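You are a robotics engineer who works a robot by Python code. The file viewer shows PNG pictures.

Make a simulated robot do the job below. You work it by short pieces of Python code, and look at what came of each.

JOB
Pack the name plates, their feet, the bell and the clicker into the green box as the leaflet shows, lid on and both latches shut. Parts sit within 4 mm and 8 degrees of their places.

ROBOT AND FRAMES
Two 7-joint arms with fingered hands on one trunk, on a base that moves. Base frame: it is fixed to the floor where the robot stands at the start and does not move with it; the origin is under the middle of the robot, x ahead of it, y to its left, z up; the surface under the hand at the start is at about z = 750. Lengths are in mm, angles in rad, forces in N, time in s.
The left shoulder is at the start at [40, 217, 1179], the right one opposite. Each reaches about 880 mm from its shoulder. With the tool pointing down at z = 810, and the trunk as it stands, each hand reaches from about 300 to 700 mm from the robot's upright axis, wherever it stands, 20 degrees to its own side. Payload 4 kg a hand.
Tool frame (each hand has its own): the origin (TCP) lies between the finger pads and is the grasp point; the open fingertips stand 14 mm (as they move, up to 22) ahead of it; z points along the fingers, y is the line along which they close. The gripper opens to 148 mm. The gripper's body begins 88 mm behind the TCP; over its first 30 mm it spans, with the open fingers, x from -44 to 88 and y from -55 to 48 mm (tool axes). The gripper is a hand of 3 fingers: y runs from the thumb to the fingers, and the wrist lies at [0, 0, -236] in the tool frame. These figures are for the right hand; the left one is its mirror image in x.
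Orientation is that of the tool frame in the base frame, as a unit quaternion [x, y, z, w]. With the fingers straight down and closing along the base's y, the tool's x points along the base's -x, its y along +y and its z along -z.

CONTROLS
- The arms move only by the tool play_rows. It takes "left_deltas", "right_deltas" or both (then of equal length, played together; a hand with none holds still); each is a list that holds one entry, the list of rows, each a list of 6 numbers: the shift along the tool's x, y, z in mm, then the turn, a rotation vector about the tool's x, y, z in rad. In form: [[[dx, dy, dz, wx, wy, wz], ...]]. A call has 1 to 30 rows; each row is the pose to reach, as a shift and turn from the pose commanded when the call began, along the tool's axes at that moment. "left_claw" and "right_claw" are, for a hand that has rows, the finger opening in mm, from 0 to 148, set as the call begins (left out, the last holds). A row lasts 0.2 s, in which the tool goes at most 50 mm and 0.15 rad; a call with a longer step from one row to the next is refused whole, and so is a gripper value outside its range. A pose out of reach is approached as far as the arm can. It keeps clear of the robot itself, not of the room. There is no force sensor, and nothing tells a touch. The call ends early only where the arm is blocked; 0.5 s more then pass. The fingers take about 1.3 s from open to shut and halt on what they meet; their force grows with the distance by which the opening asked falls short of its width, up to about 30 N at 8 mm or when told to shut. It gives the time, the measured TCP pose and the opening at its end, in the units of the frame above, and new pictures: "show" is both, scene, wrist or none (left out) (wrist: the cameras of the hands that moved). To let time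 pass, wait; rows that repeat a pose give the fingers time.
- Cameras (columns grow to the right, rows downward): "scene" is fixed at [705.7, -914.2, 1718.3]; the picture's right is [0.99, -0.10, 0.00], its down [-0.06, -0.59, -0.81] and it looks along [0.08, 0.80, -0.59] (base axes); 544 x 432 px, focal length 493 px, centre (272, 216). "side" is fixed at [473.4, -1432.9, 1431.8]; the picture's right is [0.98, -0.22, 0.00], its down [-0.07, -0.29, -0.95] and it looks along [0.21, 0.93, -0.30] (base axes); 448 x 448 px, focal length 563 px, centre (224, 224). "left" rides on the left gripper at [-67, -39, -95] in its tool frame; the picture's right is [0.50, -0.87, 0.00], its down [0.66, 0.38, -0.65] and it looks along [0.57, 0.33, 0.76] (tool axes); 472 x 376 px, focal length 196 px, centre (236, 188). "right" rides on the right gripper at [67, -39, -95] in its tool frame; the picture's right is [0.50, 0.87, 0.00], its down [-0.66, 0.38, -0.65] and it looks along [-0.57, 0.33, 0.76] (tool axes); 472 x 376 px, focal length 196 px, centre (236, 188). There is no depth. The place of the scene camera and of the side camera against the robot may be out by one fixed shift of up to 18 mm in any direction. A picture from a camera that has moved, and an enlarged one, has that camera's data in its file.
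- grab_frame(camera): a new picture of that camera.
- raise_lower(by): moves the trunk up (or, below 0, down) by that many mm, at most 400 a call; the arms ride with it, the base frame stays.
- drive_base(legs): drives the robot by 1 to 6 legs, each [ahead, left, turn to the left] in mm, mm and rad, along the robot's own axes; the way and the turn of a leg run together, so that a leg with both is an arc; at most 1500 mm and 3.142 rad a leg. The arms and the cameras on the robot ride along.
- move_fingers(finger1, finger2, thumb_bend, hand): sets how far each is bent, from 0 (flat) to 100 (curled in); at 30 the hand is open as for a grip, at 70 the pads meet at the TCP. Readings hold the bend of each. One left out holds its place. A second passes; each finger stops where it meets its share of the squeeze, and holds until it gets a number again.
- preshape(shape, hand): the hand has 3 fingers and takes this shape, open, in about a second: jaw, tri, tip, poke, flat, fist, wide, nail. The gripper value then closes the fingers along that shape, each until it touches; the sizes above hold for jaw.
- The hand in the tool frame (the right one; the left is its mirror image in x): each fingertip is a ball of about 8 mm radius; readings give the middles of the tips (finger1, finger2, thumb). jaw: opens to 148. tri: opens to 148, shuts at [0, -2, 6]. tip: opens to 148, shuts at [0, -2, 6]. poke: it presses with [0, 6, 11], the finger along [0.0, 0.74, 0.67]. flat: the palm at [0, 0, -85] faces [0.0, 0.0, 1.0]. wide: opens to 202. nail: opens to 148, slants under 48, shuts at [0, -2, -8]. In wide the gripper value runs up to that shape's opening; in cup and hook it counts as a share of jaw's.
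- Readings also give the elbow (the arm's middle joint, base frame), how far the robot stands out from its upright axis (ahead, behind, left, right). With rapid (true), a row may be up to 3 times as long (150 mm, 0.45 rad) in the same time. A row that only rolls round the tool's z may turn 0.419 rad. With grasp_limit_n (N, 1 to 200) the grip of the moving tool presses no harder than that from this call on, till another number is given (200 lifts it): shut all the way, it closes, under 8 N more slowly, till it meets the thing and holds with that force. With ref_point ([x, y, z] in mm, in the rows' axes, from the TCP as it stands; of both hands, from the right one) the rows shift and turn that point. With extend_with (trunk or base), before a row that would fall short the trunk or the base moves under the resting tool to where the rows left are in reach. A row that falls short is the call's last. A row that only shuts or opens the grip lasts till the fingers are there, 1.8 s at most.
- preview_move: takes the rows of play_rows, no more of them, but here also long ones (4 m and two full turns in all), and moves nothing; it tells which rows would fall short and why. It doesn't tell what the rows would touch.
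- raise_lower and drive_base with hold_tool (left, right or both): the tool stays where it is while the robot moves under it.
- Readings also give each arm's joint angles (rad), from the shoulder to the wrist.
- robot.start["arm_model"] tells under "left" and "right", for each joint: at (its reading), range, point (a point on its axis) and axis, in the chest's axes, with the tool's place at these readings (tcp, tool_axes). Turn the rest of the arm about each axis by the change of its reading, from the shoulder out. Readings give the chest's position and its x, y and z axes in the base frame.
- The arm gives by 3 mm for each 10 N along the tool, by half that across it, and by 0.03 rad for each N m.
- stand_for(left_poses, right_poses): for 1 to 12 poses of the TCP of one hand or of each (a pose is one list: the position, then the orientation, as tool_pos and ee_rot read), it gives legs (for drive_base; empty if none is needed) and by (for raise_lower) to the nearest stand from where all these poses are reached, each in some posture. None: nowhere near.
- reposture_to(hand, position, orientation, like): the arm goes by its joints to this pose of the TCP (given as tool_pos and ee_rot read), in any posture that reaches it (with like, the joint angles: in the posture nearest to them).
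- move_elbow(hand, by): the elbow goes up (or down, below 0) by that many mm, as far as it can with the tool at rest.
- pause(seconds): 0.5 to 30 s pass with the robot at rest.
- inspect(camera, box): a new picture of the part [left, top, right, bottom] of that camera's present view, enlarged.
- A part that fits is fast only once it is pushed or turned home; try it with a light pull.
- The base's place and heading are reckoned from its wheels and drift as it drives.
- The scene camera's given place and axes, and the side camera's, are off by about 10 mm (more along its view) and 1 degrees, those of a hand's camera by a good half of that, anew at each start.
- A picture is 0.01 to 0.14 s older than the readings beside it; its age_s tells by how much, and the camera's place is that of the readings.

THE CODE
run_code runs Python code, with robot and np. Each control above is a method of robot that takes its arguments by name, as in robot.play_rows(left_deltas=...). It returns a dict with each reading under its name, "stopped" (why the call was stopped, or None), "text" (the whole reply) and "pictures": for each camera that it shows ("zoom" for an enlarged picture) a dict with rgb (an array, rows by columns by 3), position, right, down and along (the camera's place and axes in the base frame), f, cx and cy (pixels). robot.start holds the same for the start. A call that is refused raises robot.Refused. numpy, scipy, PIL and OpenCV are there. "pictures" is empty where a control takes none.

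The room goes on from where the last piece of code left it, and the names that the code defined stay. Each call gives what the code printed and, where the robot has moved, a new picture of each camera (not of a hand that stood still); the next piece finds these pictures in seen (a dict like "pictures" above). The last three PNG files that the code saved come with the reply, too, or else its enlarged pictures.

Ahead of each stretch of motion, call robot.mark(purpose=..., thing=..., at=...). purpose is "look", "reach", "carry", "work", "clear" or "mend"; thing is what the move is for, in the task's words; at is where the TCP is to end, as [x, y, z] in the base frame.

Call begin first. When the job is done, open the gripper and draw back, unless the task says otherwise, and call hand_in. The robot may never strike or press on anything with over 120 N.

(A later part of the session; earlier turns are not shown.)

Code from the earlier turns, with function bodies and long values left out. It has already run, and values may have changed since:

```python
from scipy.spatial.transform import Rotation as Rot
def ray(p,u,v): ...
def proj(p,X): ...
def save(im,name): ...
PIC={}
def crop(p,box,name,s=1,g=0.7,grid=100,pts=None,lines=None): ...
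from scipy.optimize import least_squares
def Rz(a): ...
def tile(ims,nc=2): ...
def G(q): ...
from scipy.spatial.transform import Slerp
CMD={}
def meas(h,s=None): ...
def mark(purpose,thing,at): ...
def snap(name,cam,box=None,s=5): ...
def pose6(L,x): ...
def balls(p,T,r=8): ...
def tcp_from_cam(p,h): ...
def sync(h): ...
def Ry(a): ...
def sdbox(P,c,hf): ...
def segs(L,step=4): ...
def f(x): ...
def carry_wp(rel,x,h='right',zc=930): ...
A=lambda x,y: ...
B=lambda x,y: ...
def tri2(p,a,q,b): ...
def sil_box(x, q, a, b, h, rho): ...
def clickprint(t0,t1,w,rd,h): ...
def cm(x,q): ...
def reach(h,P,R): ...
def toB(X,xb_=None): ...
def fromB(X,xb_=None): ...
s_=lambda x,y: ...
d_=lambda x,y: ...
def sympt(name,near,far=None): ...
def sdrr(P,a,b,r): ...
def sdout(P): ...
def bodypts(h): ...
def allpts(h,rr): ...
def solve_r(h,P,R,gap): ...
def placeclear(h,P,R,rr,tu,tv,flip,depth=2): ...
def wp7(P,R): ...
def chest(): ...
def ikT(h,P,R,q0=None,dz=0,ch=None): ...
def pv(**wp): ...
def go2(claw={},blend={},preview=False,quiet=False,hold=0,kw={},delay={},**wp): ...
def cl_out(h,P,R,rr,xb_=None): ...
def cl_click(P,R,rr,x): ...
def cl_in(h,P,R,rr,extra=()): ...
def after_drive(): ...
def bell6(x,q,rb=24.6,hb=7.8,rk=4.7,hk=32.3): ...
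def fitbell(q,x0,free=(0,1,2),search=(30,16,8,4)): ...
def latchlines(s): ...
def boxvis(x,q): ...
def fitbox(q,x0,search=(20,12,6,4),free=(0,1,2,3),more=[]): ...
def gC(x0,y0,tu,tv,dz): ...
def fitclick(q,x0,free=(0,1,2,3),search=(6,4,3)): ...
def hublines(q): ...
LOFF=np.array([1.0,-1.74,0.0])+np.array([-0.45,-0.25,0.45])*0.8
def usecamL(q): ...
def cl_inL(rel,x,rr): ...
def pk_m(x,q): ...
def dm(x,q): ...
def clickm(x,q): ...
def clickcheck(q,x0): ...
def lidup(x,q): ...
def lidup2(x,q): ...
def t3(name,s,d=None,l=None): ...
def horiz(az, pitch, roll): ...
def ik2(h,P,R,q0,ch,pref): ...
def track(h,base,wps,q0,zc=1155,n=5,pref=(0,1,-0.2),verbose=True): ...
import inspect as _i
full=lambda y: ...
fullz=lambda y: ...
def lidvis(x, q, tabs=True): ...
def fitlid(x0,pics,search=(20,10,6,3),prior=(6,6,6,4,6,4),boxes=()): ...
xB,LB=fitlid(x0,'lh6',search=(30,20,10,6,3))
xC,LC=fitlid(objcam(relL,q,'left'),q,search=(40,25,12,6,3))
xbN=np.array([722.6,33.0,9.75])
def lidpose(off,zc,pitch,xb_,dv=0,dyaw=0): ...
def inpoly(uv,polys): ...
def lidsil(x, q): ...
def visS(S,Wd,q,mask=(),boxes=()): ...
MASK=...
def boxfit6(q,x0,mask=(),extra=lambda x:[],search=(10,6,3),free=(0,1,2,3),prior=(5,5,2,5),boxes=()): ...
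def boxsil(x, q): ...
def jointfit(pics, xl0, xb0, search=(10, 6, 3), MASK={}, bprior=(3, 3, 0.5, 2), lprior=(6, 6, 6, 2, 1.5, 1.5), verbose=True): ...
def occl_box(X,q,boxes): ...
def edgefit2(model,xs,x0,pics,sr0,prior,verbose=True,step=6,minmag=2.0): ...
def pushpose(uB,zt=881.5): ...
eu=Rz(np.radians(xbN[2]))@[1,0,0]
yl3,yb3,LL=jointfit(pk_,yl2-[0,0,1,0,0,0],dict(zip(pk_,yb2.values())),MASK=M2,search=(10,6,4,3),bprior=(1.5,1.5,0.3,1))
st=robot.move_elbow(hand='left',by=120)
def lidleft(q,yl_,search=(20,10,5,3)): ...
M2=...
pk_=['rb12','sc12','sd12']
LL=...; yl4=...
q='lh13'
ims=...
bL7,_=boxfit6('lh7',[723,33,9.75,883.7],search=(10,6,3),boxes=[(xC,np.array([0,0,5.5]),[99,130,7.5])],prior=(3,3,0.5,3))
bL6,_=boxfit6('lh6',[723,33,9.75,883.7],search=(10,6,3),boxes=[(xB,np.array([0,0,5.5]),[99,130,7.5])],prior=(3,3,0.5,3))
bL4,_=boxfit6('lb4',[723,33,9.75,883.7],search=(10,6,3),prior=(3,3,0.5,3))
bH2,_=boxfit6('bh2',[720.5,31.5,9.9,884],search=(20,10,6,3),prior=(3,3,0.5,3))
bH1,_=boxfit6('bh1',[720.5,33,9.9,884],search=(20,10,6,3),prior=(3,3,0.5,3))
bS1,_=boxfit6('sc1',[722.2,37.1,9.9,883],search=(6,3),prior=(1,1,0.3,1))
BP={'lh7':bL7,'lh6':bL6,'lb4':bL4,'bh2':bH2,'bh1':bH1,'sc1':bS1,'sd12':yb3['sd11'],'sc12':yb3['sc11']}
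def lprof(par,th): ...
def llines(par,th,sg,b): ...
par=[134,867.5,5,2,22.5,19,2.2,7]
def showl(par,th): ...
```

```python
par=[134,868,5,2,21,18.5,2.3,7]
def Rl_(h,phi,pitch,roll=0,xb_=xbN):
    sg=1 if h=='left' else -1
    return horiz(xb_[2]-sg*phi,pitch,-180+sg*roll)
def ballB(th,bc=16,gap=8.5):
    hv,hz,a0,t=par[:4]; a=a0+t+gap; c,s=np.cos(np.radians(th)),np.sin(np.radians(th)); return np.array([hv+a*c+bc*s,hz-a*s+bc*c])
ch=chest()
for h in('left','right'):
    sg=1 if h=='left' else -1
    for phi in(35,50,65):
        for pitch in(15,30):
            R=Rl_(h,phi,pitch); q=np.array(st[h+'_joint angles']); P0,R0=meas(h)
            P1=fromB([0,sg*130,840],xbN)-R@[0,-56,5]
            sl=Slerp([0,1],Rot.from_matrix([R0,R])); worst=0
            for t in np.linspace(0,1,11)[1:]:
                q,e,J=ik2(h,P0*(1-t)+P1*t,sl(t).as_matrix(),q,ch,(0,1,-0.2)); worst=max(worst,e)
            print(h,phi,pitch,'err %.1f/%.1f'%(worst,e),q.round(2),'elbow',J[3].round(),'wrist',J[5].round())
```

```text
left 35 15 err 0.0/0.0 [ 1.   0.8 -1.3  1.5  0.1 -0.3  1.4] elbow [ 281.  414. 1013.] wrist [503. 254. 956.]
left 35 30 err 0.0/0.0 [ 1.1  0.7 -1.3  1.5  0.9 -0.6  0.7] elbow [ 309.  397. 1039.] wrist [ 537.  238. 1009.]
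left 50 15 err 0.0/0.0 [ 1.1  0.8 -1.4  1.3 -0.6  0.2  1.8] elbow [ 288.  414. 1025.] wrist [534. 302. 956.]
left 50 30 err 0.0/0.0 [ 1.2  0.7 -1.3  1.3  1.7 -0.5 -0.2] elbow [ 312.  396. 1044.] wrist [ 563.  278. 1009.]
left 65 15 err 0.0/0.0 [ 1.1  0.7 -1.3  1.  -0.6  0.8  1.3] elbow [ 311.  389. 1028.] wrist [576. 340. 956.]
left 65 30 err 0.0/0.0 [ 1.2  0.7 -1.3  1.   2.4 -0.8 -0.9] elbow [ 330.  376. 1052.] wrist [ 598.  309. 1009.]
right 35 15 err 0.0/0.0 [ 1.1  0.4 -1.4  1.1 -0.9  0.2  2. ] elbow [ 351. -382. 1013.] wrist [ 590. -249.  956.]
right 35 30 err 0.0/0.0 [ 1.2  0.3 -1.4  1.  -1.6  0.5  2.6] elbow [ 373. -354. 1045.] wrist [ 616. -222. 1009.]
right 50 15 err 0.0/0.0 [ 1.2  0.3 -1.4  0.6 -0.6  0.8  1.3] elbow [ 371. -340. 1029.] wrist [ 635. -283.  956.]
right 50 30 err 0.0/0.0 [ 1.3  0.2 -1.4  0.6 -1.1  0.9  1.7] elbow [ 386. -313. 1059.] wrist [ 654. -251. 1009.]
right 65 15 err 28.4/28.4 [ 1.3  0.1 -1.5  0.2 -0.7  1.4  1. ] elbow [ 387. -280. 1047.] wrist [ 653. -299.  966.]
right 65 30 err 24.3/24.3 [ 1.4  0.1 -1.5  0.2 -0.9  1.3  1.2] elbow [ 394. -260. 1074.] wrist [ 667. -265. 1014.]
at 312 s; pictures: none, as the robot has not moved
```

```python
def sdclosed(P):
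    z=np.minimum(P[:,2],883.7); t=(883.7-z)*0.135
    wall=np.hypot(np.maximum(sdrr(P[:,:2],89,119.3,23)+t,0),P[:,2]-z)
    rim=np.hypot(np.maximum(sdrr(P,96.9,127.3,29),0),np.maximum(np.abs(P[:,2]-879.2)-7.2,0))
    Q=np.c_[np.abs(P[:,0]),np.abs(P[:,1]),P[:,2]]
    return np.minimum.reduce([wall,rim,sdbox(Q,[47.3,127,867.5],[2.5,10.5,4.5]),sdbox(Q,[0,131,884],[41,6,2.5]),P[:,2]-762])
def sdflap(P,th):
    hv,hz,a0,t,Lf,b0,tl,ll=par; c,s=np.cos(np.radians(th)),np.sin(np.radians(th)); dv=np.abs(P[:,1])-hv; dz=P[:,2]-hz
    Q=np.c_[P[:,0],dv*c-dz*s,dv*s+dz*c]
    return np.minimum.reduce([sdbox(Q,[0,a0+t/2,(Lf-1.3)/2],[44,t/2,(Lf+1.3)/2]),sdbox(Q,[0,a0-ll/2,b0+tl/2],[40,ll/2,tl/2]),sdbox(Q,[0,2.5,0],[44,4.5,1.8])])
THT=np.array([0,-46,5.6])
def sim(h,R,path,ut=-5,rr=(46,46,46),verbose=True):
    sg=1 if h=='left' else -1; Pn,Rd=allpts(h,rr); th=152.; out=[]
    pts=np.vstack([np.linspace(a,b,6)[:-1] for a,b in zip(path[:-1],path[1:])]+[path[-1]])
    for i,(v,z) in enumerate(pts):
        P=fromB([ut,sg*v,z],xbN)-R@THT; X=toB(Pn@R.T+P,xbN)
        while th>-20 and (sdflap(X,th)-Rd).min()<0: th-=1
        d=sdclosed(X)-Rd; k=(sdflap(X,th)-Rd).argmin()
        if i%5==0: out.append('(%.0f,%.0f) th %.0f cl %.1f[%d] c%d'%(v,z,th,d.min(),d.argmin(),k))
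    print(h,'\n  '+'\n  '.join(out))
path=[np.array(p,float) for p in [(165,835),(129,835),(130,841)]]+[ballB(th,15) for th in(125,110,90,70,50,30,15,0)]
RL={'left':Rl_('left',30,15),'right':Rl_('right',45,15)}
for h in RL: sim(h,RL[h],path)
```

```text
left 
  (165,835) th 152 cl 6.8[0] c60
  (129,835) th 152 cl 6.8[0] c61
  (130,841) th 152 cl 8.0[60] c63
  (137,847) th 125 cl 14.6[60] c65
  (143,848) th 111 cl 18.0[202] c60
  (149,852) th 91 cl 20.8[60] c60
  (153,859) th 70 cl 19.9[60] c60
  (155,866) th 50 cl 15.9[60] c60
  (155,873) th 30 cl 11.3[60] c60
  (153,878) th 15 cl 7.7[60] c60
  (150,883) th 0 cl 4.0[60] c60
right 
  (165,835) th 152 cl 6.8[0] c60
  (129,835) th 152 cl 6.8[0] c62
  (130,841) th 151 cl 7.9[60] c63
  (137,847) th 123 cl 14.5[60] c65
  (143,848) th 111 cl 19.7[60] c60
  (149,852) th 91 cl 20.7[60] c60
  (153,859) th 70 cl 19.8[60] c60
  (155,866) th 50 cl 15.8[60] c60
  (155,873) th 30 cl 11.2[60] c60
  (153,878) th 14 cl 7.6[60] c60
  (150,883) th -1 cl 3.9[60] c60
at 312 s; pictures: none, as the robot has not moved
```

```python
THT=np.array([0,-50,5.5]); RR3=(50,50,50)
def tp(h,u,v,z,xb_=None):
    sg=1 if h=='left' else -1; return fromB([u,sg*v,z],xbN if xb_ is None else xb_)-RL[h]@THT
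sync('right')
P0,R0=CMD['left']
def slerp(Ra,Rb,t): return Slerp([0,1],Rot.from_matrix([Ra,Rb]))(t).as_matrix()
wl=[(P0-eu*22+[0,0,4],R0,14),(fromB([-140,130,880],xbN),slerp(R0,RL['left'],0.5),42),(fromB([-85,180,882],xbN),slerp(R0,RL['left'],0.85),42),(tp('left',-18,166,833),RL['left'],22)]
wr=[(fromB([-70,-215,905],xbN),slerp(CMD['right'][1],RL['right'],0.72),35),(tp('right',-18,166,833),RL['right'],22)]
BL={'left':[10,40,25],'right':30}
paths=go2(left=wl,right=wr,blend=BL,preview=True)
for h in paths:
    Pn,Rd=allpts(h,RR3); o=[]
    for P,R in zip(*paths[h]):
        X=toB(Pn@R.T+P,xbN); o.append(int(round(min((sdclosed(X)-Rd).min(),(sdflap(X,152)-Rd).min()))))
    print(h,o)
```

```text
every row is in reach
left fingertips at the last pose, as now bent (base frame): [[578.0, 389.0, 902.0], [576.0, 470.0, 901.0], [559.0, 429.0, 835.0]]
right fingertips at the last pose, as now bent (base frame): [[706.0, 169.0, 898.0], [762.0, 156.0, 897.0], [731.0, 151.0, 850.0]]
left [4, 12, 19, 21, 20, 20, 24, 34, 34, 25, 17, 14, 12, 11, 10, 10, 10, 11, 11]
right [116, 112, 108, 104, 100, 96, 92, 89, 79, 69, 60, 52, 41, 32, 24, 18, 14, 11, 11]
at 312 s; pictures: scene, side
```

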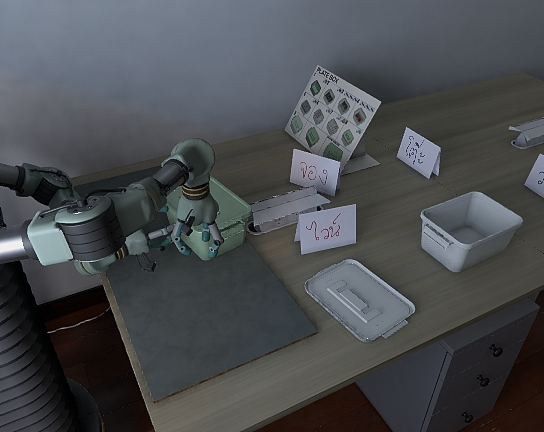

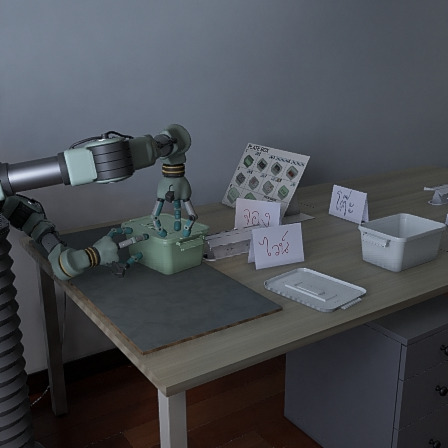

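```python
mark('reach','latches',wr[-1][0])
go2(left=wl,right=wr,blend=BL,claw={'left':84,'right':84},kw={'grasp_limit_n':30})
snap('la1','left',None,4); snap('ra1','right',None,4)
ims=[]
for q,sg in(('la1',1),('ra1',-1)):
    b=np.r_[xbN,883.7]; x=np.r_[fromB([0,0,886.3],xbN),xbN[2],0,180]
    L=[l for l in llines(par,152,sg,b)]; S=segs(lidsil(x,q),8); Wd=np.array(pose6(list(S),x)); L+=[(l,(255,255,0)) for l in Wd[visS(S,Wd,q)]]
    save(crop(G(q),[0,0,1888,1504],None,0.7,0.6,lines=L),q+'.png')
```

```text
19 rows
left at [683.4 192.1 880.1] yaw -18.9 z-axis [ 0.906 -0.334 -0.259] off [-0.5  1.2 -2.6] [-0.3  0.1  0.1] open 83.5 bend [48.0, 47.0, 48.0] 
   tips [[-42.4, 25.7, 6.3], [43.0, 25.6, 6.0], [-0.4, -50.3, 6.0]] q [1.431, 0.833, -2.059, 1.655, -0.436, -0.684, 2.424] elbow [ 298.8  430.5 1103.5]
right at [ 736.2 -126.2  883.8] yaw 55.6 z-axis [ 0.561  0.786 -0.259] off [-1.2  1.2  1.1] [-0.2 -0.2 -0.2] open 83.6 bend [48.0, 47.0, 47.0] 
   tips [[43.0, 24.0, 5.9], [-43.3, 24.5, 6.3], [0.5, -50.3, 6.2]] q [0.955, 0.398, -0.819, 0.93, -1.344, 0.792, 1.681] elbow [ 330.7 -374.2  970.7]
t 316.5 stopped None chest z 1151.4
at 316 s; pictures: scene, right, left, side, la1.png, ra1.png
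```

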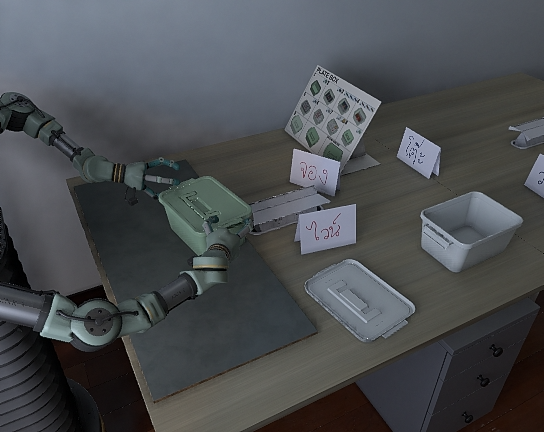

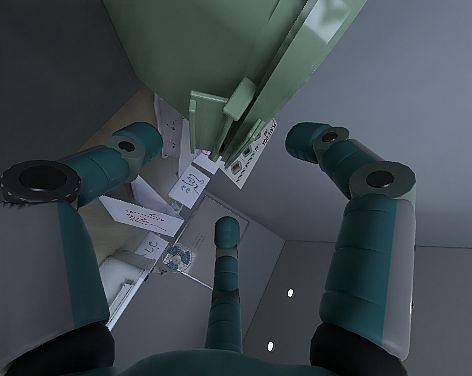

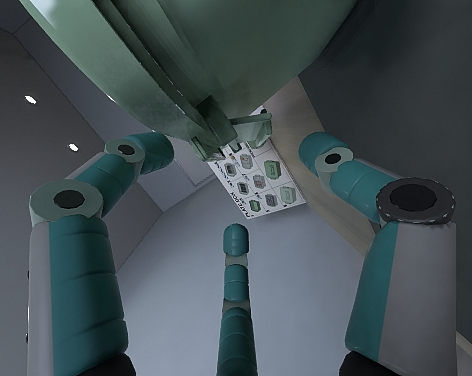

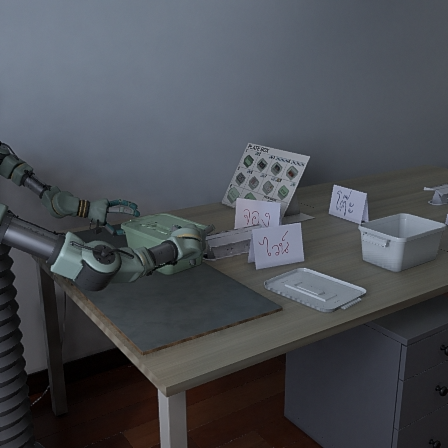

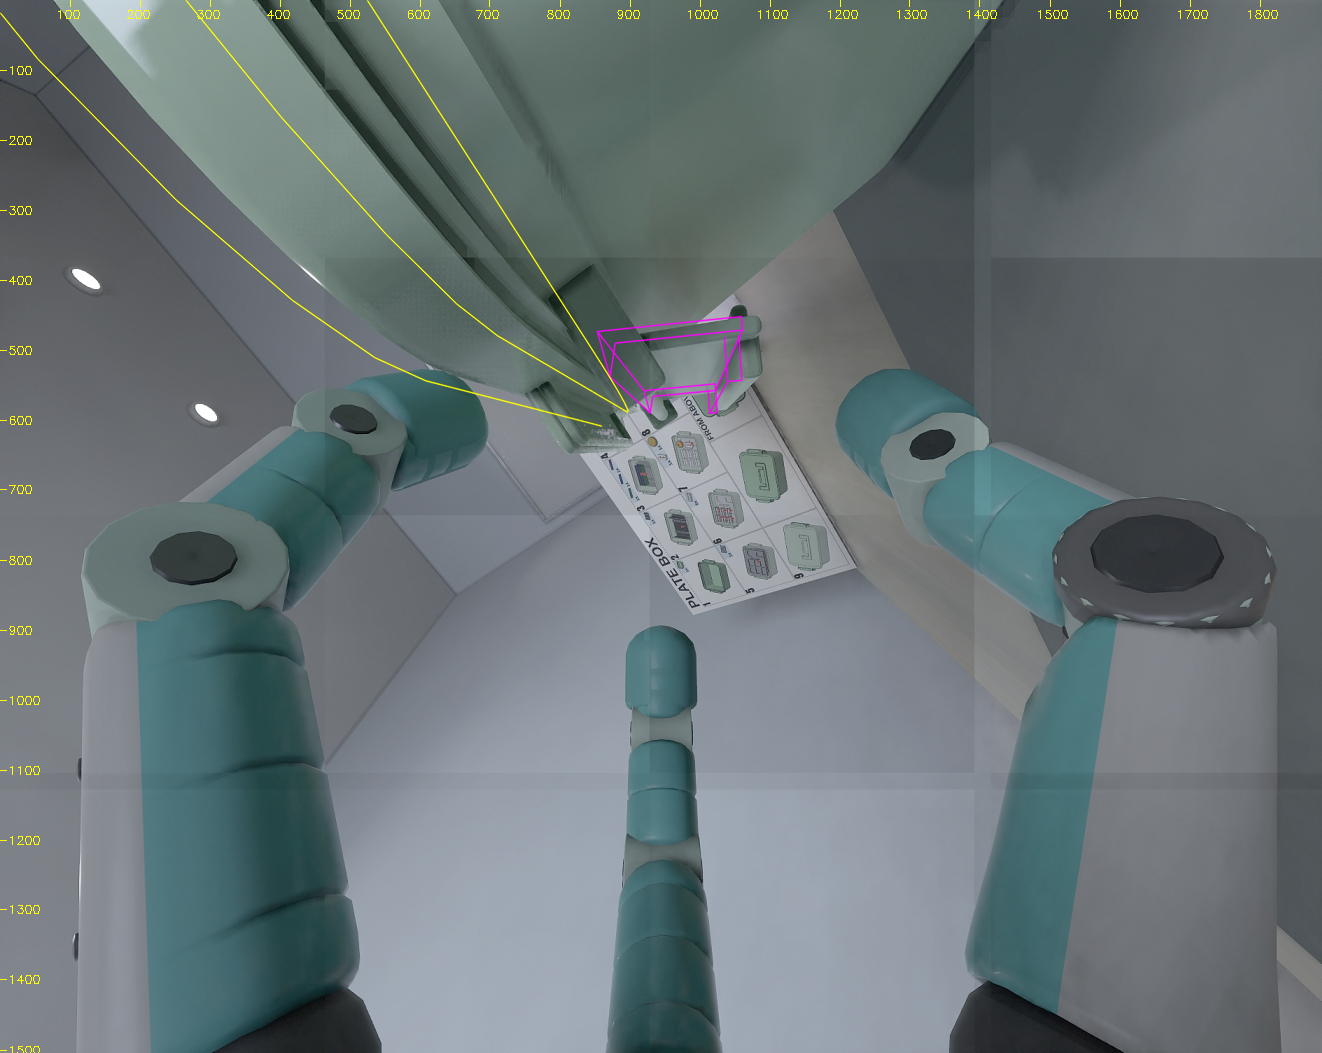

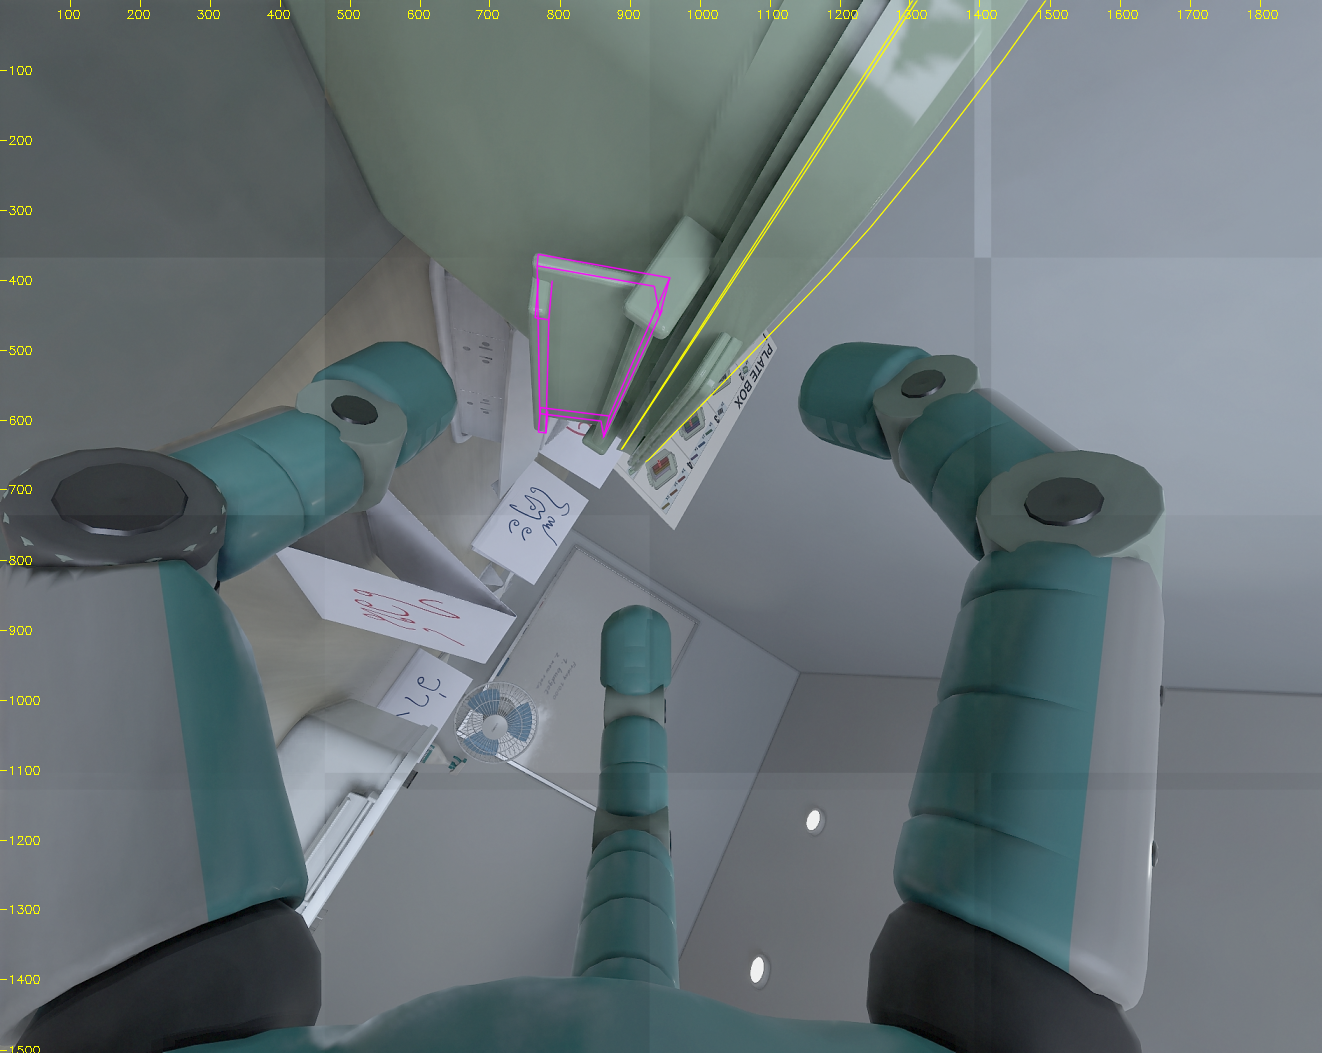

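```python
snap('la2','left',[175,85,290,180],6); snap('ra2','right',[175,65,290,180],6)
a=crop(G('la2'),[0,0,690,570],None,2,0.5,grid=50); b=crop(G('ra2'),[0,0,690,690],None,1.8,0.5,grid=50)
save(a,'a.png'); save(b,'b.png')
for h,q in(('left','la2'),('right','ra2')): print(toB(G(q)['position'],xbN))
```

```text
[-132.   150.2  863.6]
[-133.1 -180.9  874.7]
at 316 s; pictures: a.png, b.png
```

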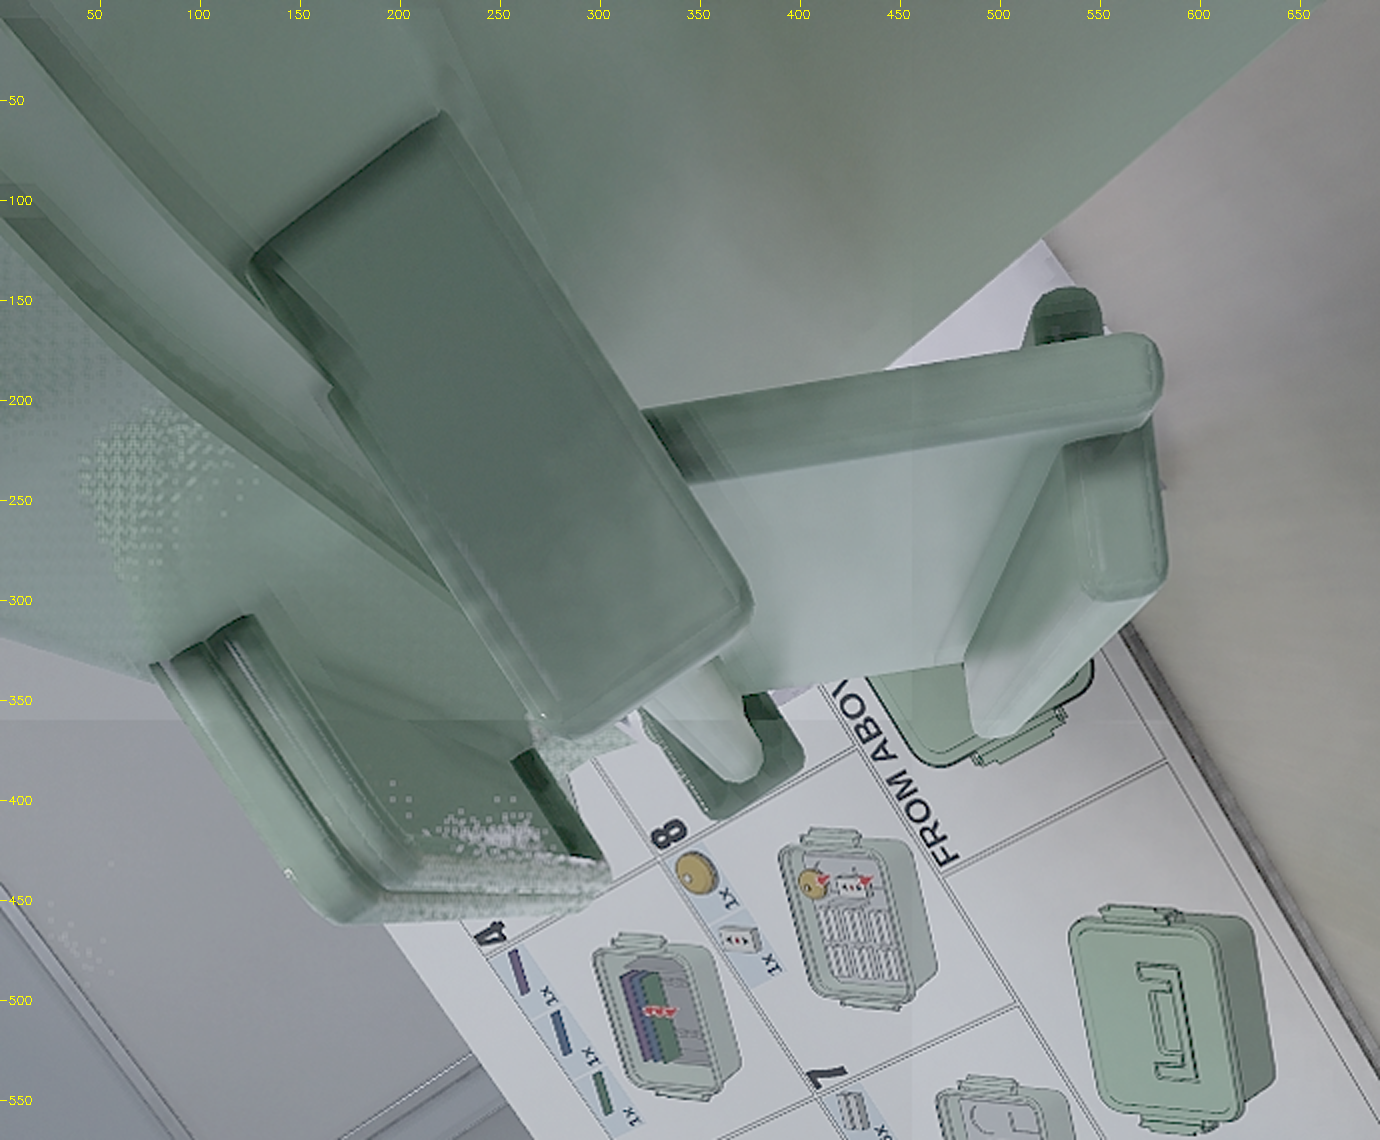

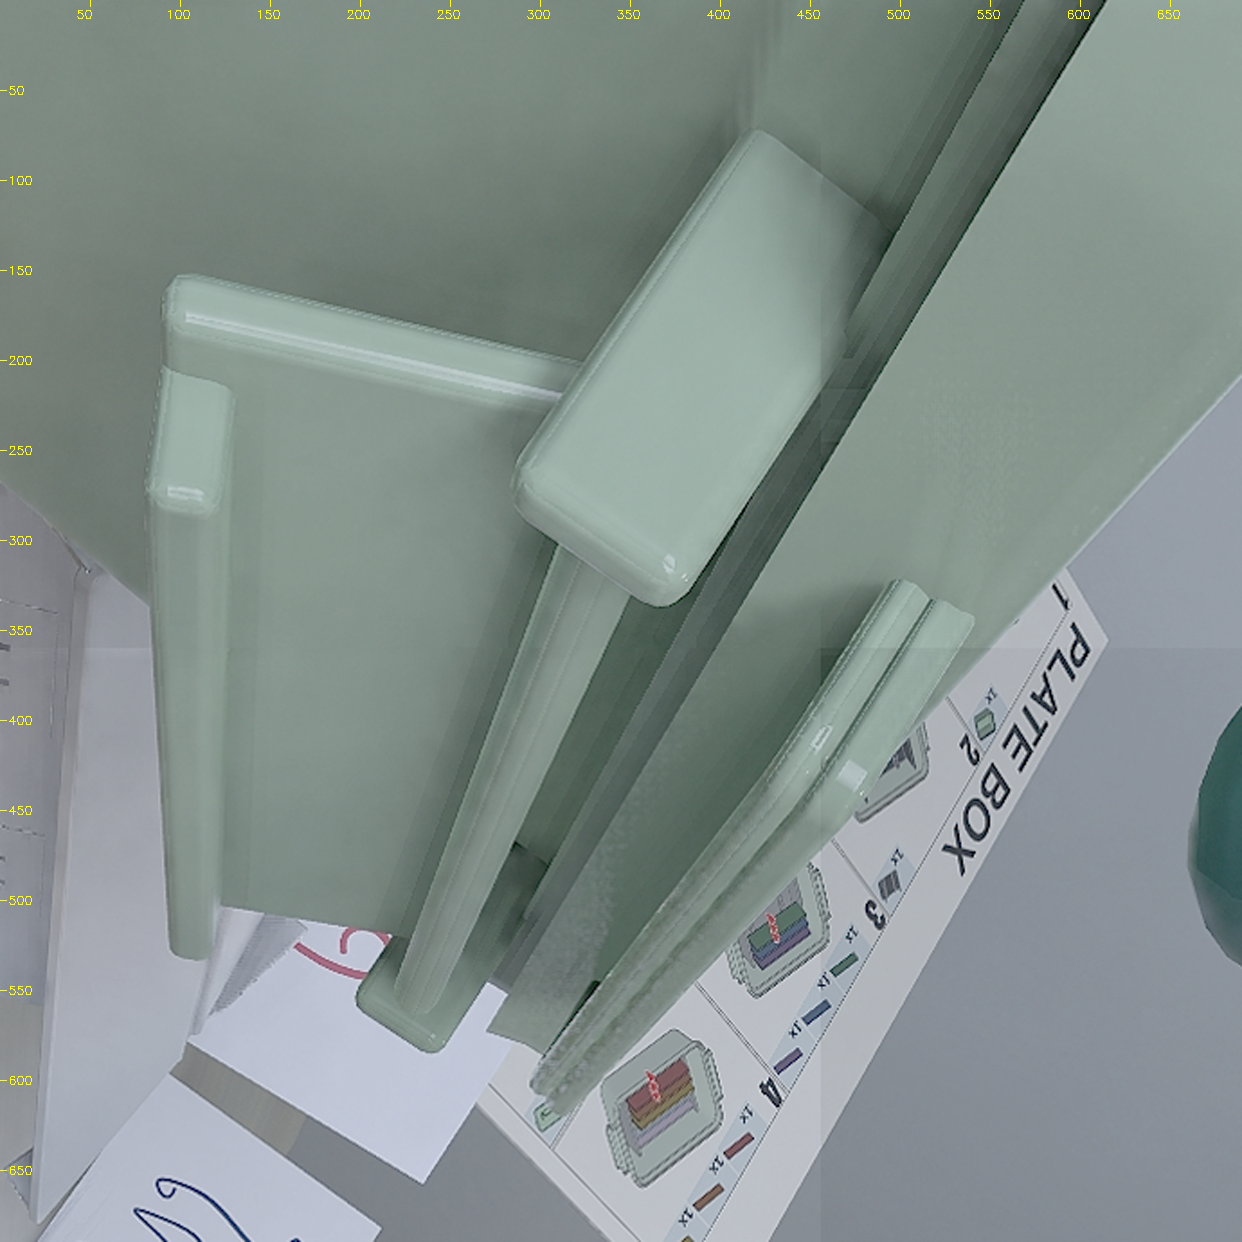

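```python
OB=[('la2',1,-49.5,'bob',382,310),('la2',1,-49.5,'bot',279,374),('la2',1,45,'bob',405,383),('la2',1,45,'bot',360,413),('la2',1,45,'rod',371,380),
    ('la2',1,-44,'end_out',579,164),('la2',1,-44,'end_in',585,207),('la2',1,-40,'lip_tip1',587,293),('la2',1,-40,'lip_tip0',542,302),('la2',1,-40,'lip_base',531,222),
    ('la2',1,40,'lip_tip1',510,367),('la2',1,40,'lip_tip0',487,371),('la2',1,40,'lip_base',482,331),('la2',1,-41,'tab',168,469),
    ('ra2',-1,-49.5,'bob',283,262),('ra2',-1,-49.5,'bot',381,328),('ra2',-1,45,'bob',197,551),('ra2',-1,45,'rod',230,555),
    ('ra2',-1,-44,'end_out',96,150),('ra2',-1,-44,'end_in',91,178),('ra2',-1,-40,'lip_tip1',80,273),('ra2',-1,-40,'lip_tip0',123,280),('ra2',-1,-40,'lip_base',130,214),
    ('ra2',-1,40,'lip_tip1',94,530),('ra2',-1,40,'lip_tip0',116,533),('ra2',-1,-41,'tab',481,443)]
GG={q:G(q) for q in('la2','ra2')}
def unp(y):
    p=[134,868,*y[:6]]; return p,y[6:8],y[8:10],y[10:12],{'la2':y[12:16],'ra2':y[16:20]},y[20]
def res(y,show=False):
    p,ths,br,tab,off,sc=unp(y); r=[]
    for q,sg,u,k,a,b in OB:
        pr=lprof(p,ths[0 if sg>0 else 1]); pr.update(bob=np.array([134+br[0],868-br[1]]),bot=np.array([134+br[0],868+br[1]]),tab=tab)
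        o=off[q]; X=np.array([u*(sc if k.startswith('lip') else 1),sg*pr[k][0],pr[k][1]])
        X=Rz(np.radians(o[3]))@(X-[0,sg*134,0])+[0,sg*134,0]+o[:3]
        r+=list(proj(GG[q],fromB(X,xbN))[0]-[a,b])
    if show: print(np.round(r))
    return np.r_[np.array(r)/2,y[12:20]/[3,3,3,.7,3,3,3,.7]]
y0=np.r_[5,2,21,18.5,2.3,7,152,152,3,4.5,137,886.3,np.zeros(8),1]
s=least_squares(res,y0,loss='soft_l1'); res(s.x,True); pf,ths,br,tab,off,sc=unp(s.x); print(np.round(pf,2),ths,br,tab,off,sc)
```

```text
[ 0. -2.  2.  3.  0.  0. -2.  2. -0.  2. -0.  2. -1. -1. -0.  1.  1. -1.  2.  0.  0. -0.  0. -0. -0. -1. -2. -3.  3. -1. -1. -1. -1.  2.  0. -2. -0. -3. -1.
  3.  0. -1. -0.  2.  4. -0.  0. -1.  1.  1. -4.  8.]
[134.  868.    4.6   2.8  20.4  17.    3.4   5.8] [155.6 155.8] [3.  4.2] [136.7 884.2] {'la2': array([ 1. ,  3.1, -2.8, -0.2]), 'ra2': array([ 0.5, -1.7, -1.1, -0.1])} 1.0168217925938698
at 316 s; pictures: none, as the robot has not moved
```

```python
par=[134,868,4.6,2.8,20.4,17.0,3.4,5.8]
ims=[]
for h,q,q1_ in(('left','la2','la1'),('right','ra2','ra1')):
    Pc,Rc=tcp_from_cam(PIC[q],h); Pc=Pc+(Rc@LOFF if h=='left' else 0)
    T=Pc+np.array(st[h+'_fingertips'])@Rc.T; print(h,toB(T,xbN)-off[q][:3])
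    ims.append(crop(G(q1_),[400,400,1500,1050],None,1.1,0.6,lines=balls(G(q1_),T,8.5)))
    CMD[h]=(Pc-Rz(np.radians(xbN[2]))@off[q][:3],Rc)
save(tile(ims,1),'a.png')
# rib on the flap's back
p=GG['la2']
for w in(35,25,15,5):
    o=[]
    for a,b in((533,143),(513,168),(552,163)):
        O,d=ray(p,a,b); O=toB(O,xbN)-off['la2'][:3]; d=d@Rz(np.radians(xbN[2])); X=O+d*(-w-O[0])/d[0]; th=np.radians(155.7); dv,dz=X[1]-134,X[2]-868
        o.append((round(dv*np.cos(th)-dz*np.sin(th),1),round(dv*np.sin(th)+dz*np.cos(th),1)))
    print(w,o)
path=[np.array(p,float) for p in [(166,833),(127,834),(128,841)]]+[ballB(th,14) for th in(128,110,90,70,50,30,15,0)]
import re
exec(_i.getsource(sim).replace('th=152.','th=155.').replace("out.append('(%.0f,%.0f) th %.0f cl %.1f[%d] c%d'%(v,z,th,d.min(),d.argmin(),k))","out.append('(%.0f,%.0f) th %.0f cl %.1f[%d] c%d cam %.1f'%(v,z,th,d.min(),d.argmin(),k,d[202]))"))
for h in RL: sim(h,RL[h],path,ut=-12,rr=RR3)
```

```text
left [[-22.2 116.9 905.7]
 [ 20.  191.2 905.1]
 [-19.  163.  832.1]]
right [[ -34.1 -118.4  905.9]
 [  27.1 -179.3  906.8]
 [ -17.2 -162.2  834.3]]
35 [(np.float64(11.4), np.float64(18.6)), (np.float64(9.7), np.float64(16.7)), (np.float64(9.6), np.float64(19.8))]
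25 [(np.float64(13.7), np.float64(19.8)), (np.float64(11.9), np.float64(17.8)), (np.float64(11.8), np.float64(21.2))]
15 [(np.float64(16.0), np.float64(20.9)), (np.float64(14.0), np.float64(18.8)), (np.float64(13.9), np.float64(22.5))]
5 [(np.float64(18.3), np.float64(22.1)), (np.float64(16.2), np.float64(19.8)), (np.float64(16.0), np.float64(23.8))]
left 
  (166,833) th 155 cl 10.6[0] c60 cam 36.7
  (127,834) th 155 cl 5.9[60] c61 cam 16.5
  (128,841) th 155 cl 5.9[60] c64 cam 16.8
  (135,847) th 114 cl 12.4[60] c75 cam 19.5
  (142,848) th 111 cl 18.3[74] c60 cam 22.4
  (148,852) th 91 cl 20.3[60] c60 cam 25.7
  (153,858) th 70 cl 20.0[60] c60 cam 29.1
  (155,865) th 50 cl 16.1[60] c60 cam 32.2
  (155,872) th 30 cl 11.6[60] c60 cam 34.8
  (153,877) th 15 cl 8.0[60] c60 cam 36.3
  (150,882) th -1 cl 4.4[60] c60 cam 37.3
right 
  (166,833) th 155 cl 10.6[0] c60 cam 59.3
  (127,834) th 155 cl 5.8[60] c62 cam 30.1
  (128,841) th 154 cl 5.8[60] c64 cam 30.8
  (135,847) th 123 cl 12.3[60] c66 cam 35.7
  (142,848) th 111 cl 18.6[60] c60 cam 40.3
  (148,852) th 91 cl 20.3[60] c60 cam 45.1
  (153,858) th 70 cl 20.0[60] c60 cam 49.2
  (155,865) th 50 cl 16.0[60] c60 cam 52.2
  (155,872) th 29 cl 11.5[60] c60 cam 54.1
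  (153,877) th 14 cl 7.9[60] c60 cam 54.6
  (150,882) th -1 cl 4.3[60] c60 cam 54.3
at 316 s; pictures: a.png
```

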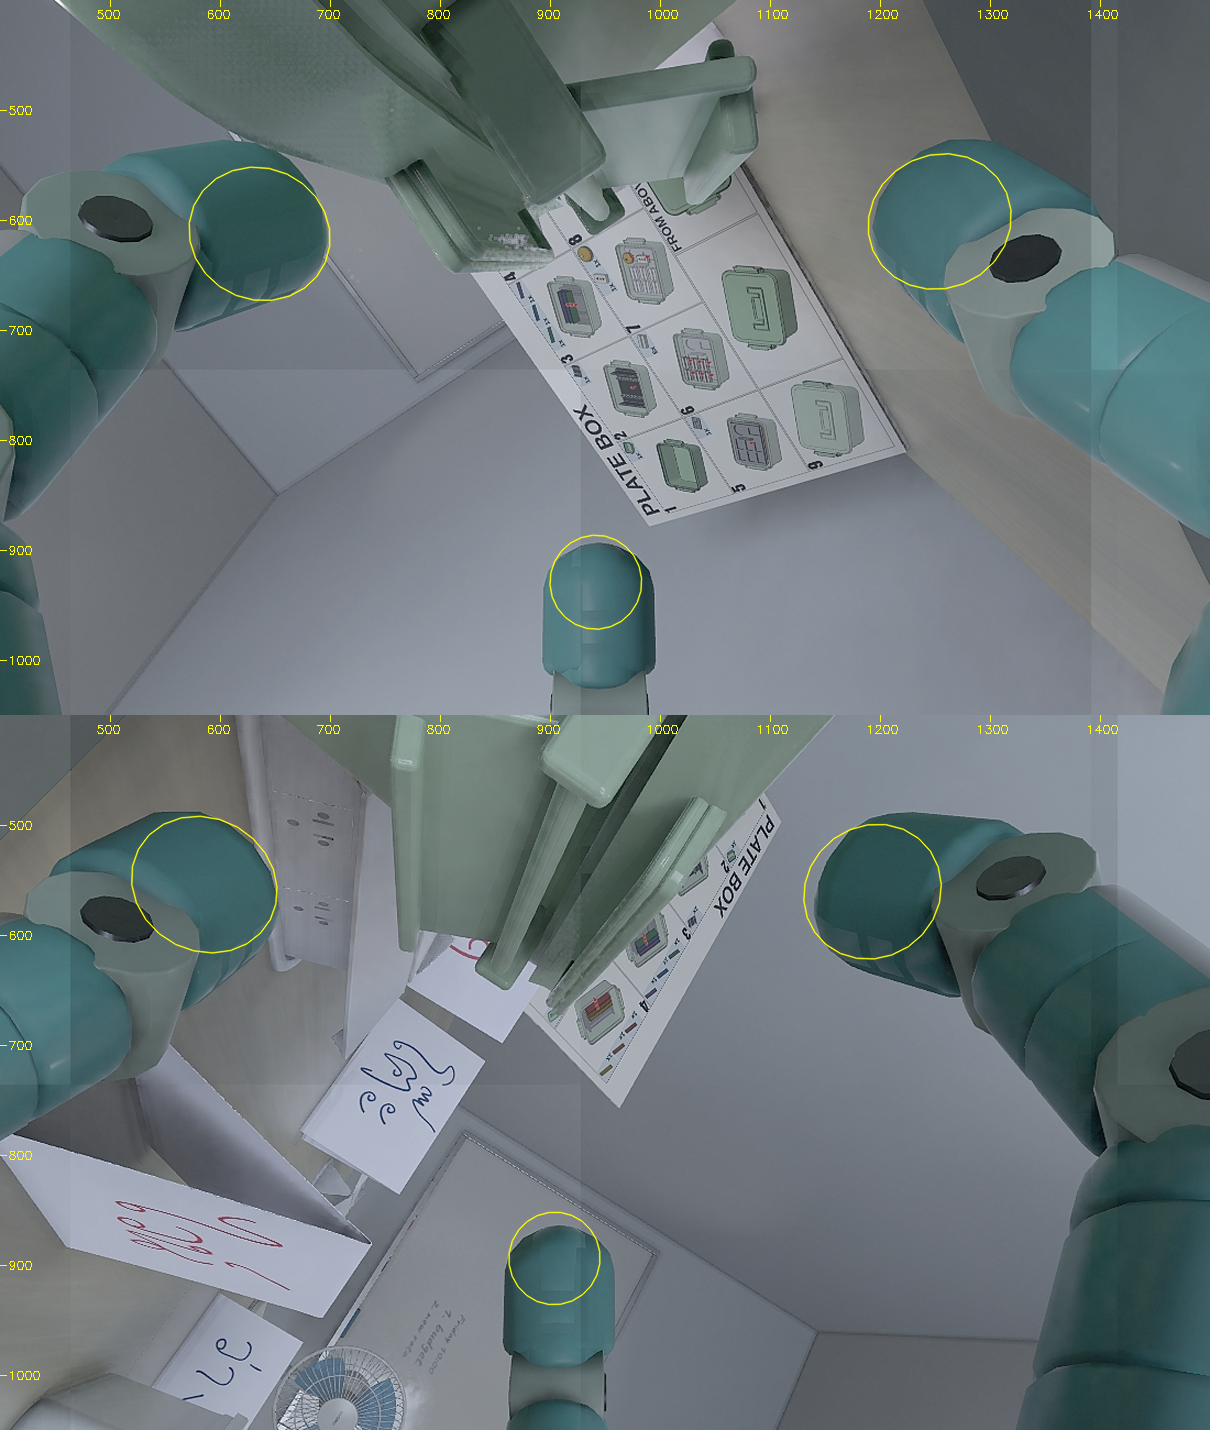

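```python
UT=-12
arc=[(142,833.5,10),(128,834,8),(128.5,840.5,6)]+[(*ballB(th,14),7) for th in(128,110,90,70,50,30)]+[(*ballB(17,14),5),(*ballB(7,14),3)]
WL={h:[(tp(h,UT,v,z),RL[h],s) for v,z,s in arc] for h in RL}
mark('work','latches',WL['right'][-1][0])
paths=go2(left=WL['left'],right=WL['right'],blend={'left':4,'right':4})
snap('la3','left',[150,70,310,210],6); snap('ra3','right',[160,60,320,210],6)
save(crop(G('la3'),[0,0,960,840],None,1.2,0.5,grid=50),'a.png'); save(crop(G('ra3'),[0,0,960,900],None,1.2,0.5,grid=50),'b.png')
```

```text
14 rows
left at [692.7 182.8 927.3] yaw -21.1 z-axis [ 0.907 -0.333 -0.257] off [ 0.4  5.2 -2.4] [ 0.2 -0.2  0. ] open 83.9 bend [48.0, 47.0, 47.0] 
   tips [[-42.4, 25.7, 6.3], [43.0, 25.6, 6.0], [-0.4, -50.3, 6.0]] q [1.553, 0.826, -2.094, 1.707, -0.279, -0.675, 2.32] elbow [ 301.8  430.6 1135.7]
right at [ 741.9 -113.4  928.8] yaw 54.2 z-axis [ 0.557  0.788 -0.262] off [ 1.  -1.3 -0.9] [-0.1  0.2 -0. ] open 83.2 bend [48.0, 47.0, 47.0] 
   tips [[43.0, 24.0, 5.9], [-43.3, 24.5, 6.3], [0.5, -50.3, 6.2]] q [1.023, 0.422, -0.88, 1.011, -1.389, 0.757, 1.861] elbow [ 336.8 -381.8  991.9]
t 319.8 stopped None chest z 1154.6
at 320 s; pictures: scene, right, left, side, a.png, b.png
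```

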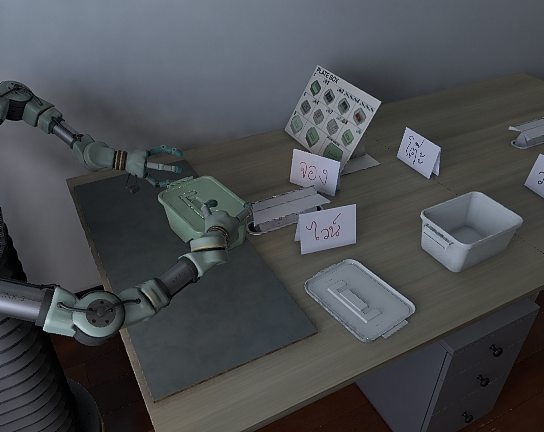

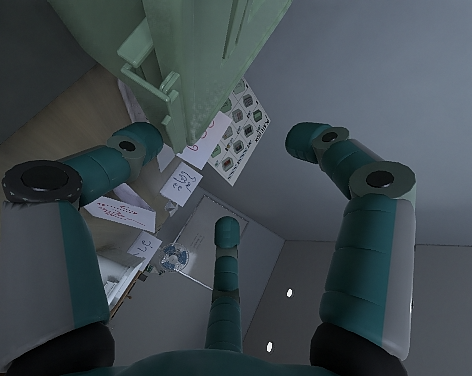

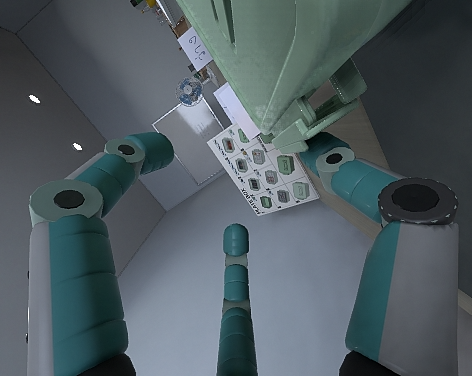

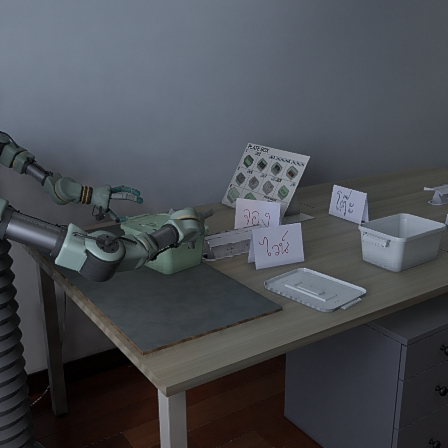

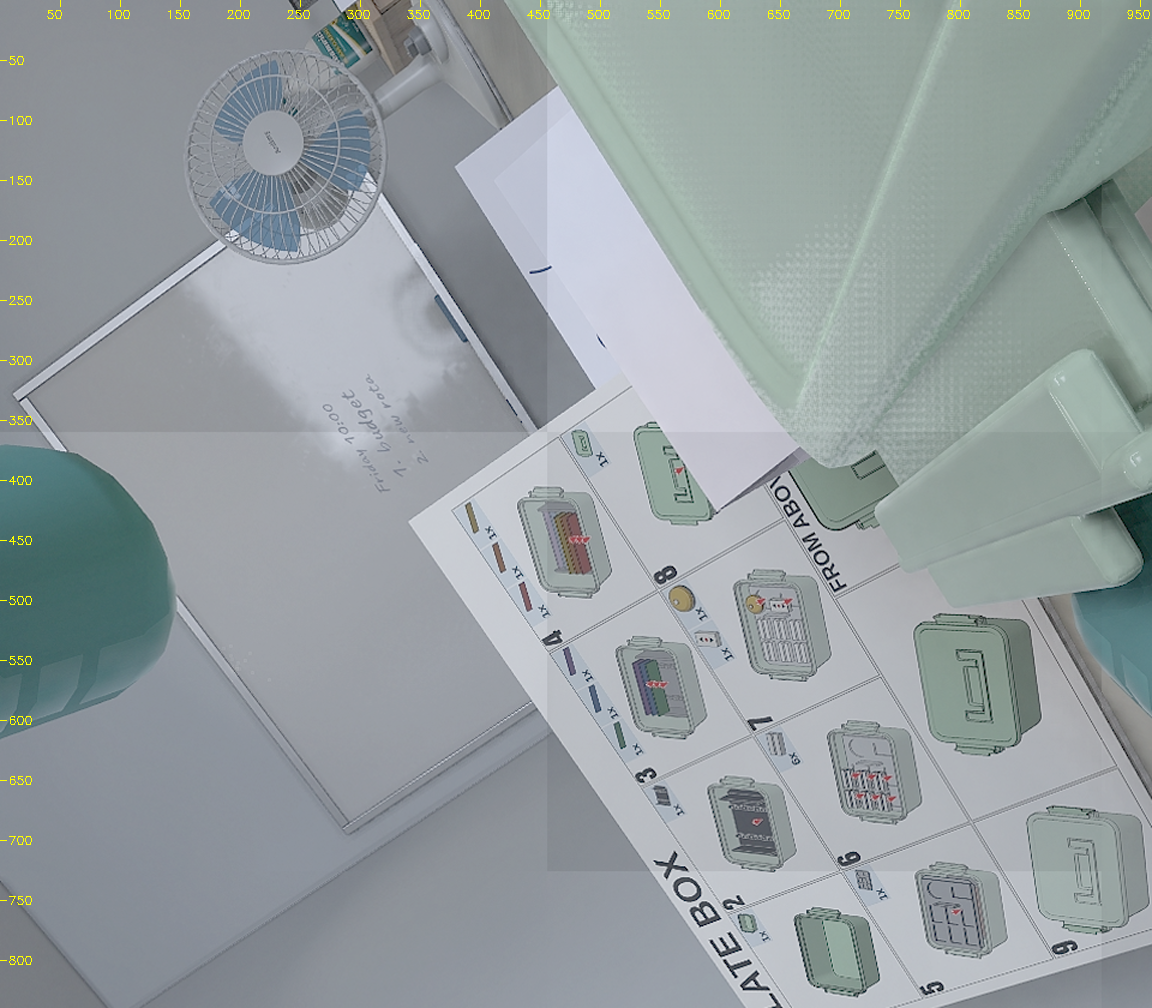

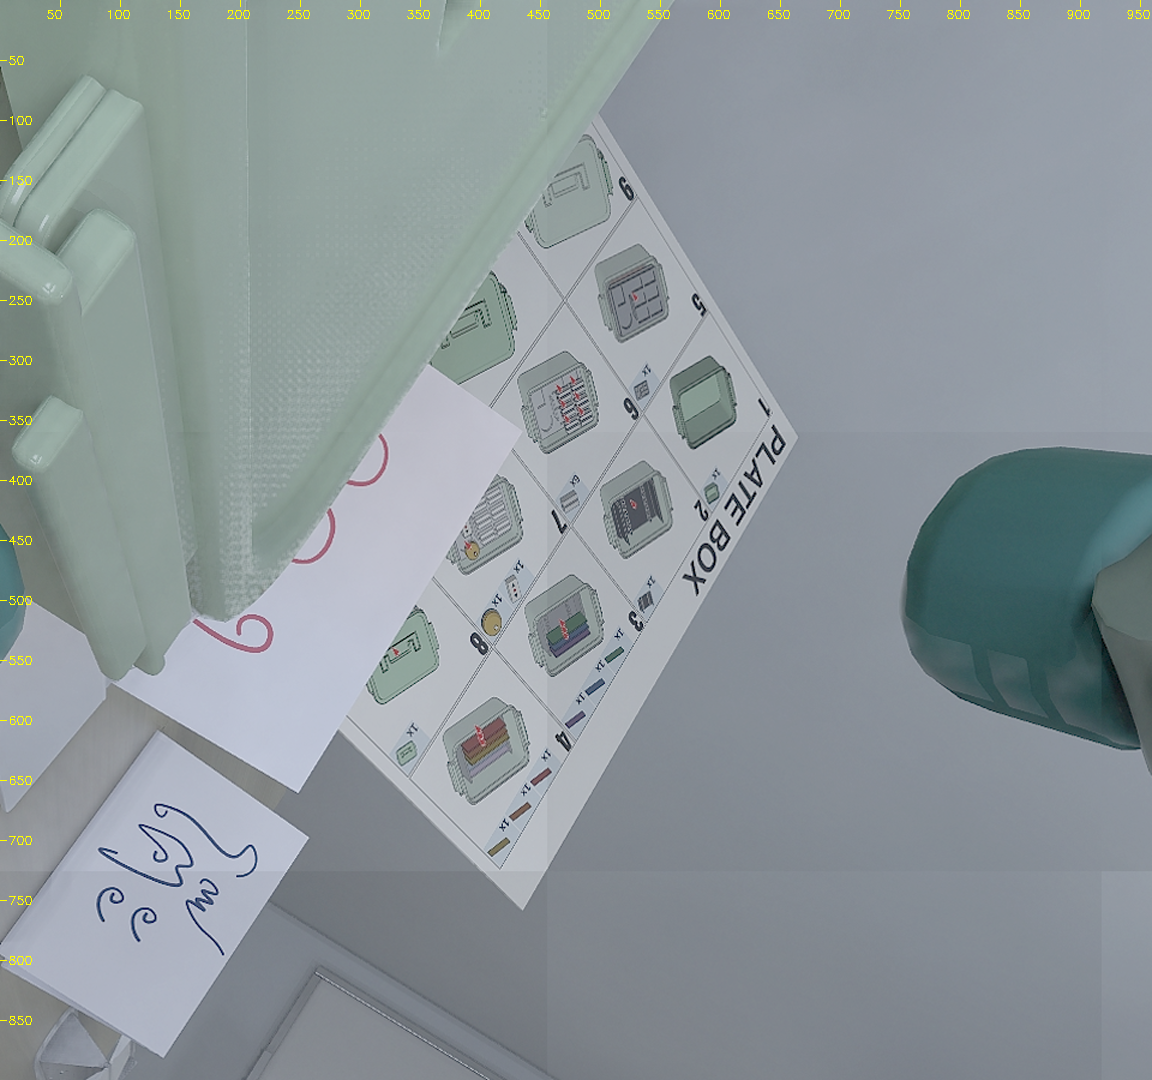

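```python
snap('la4','left',[255,45,385,185],6); snap('ra4','right',[95,5,215,175],6)
snap('sc14','scene',[140,160,265,270],6); snap('sd14','side',[100,195,220,285],6)
def ov(q,sg,th,o):
    b=np.r_[fromB([o[0],o[1],0],xbN)[:2],xbN[2],883.7+o[2]]; return llines(par,th,sg,b)
save(tile([crop(G('la4'),[0,0,780,840],None,1.2,0.55,grid=50),crop(G('ra4'),[0,0,720,1020],None,1.0,0.55,grid=50)]),'a.png')
save(crop(G('sc14'),[0,0,750,660],None,1.7,0.6,grid=50),'b.png')
```

```text
at 320 s; pictures: a.png, b.png
```

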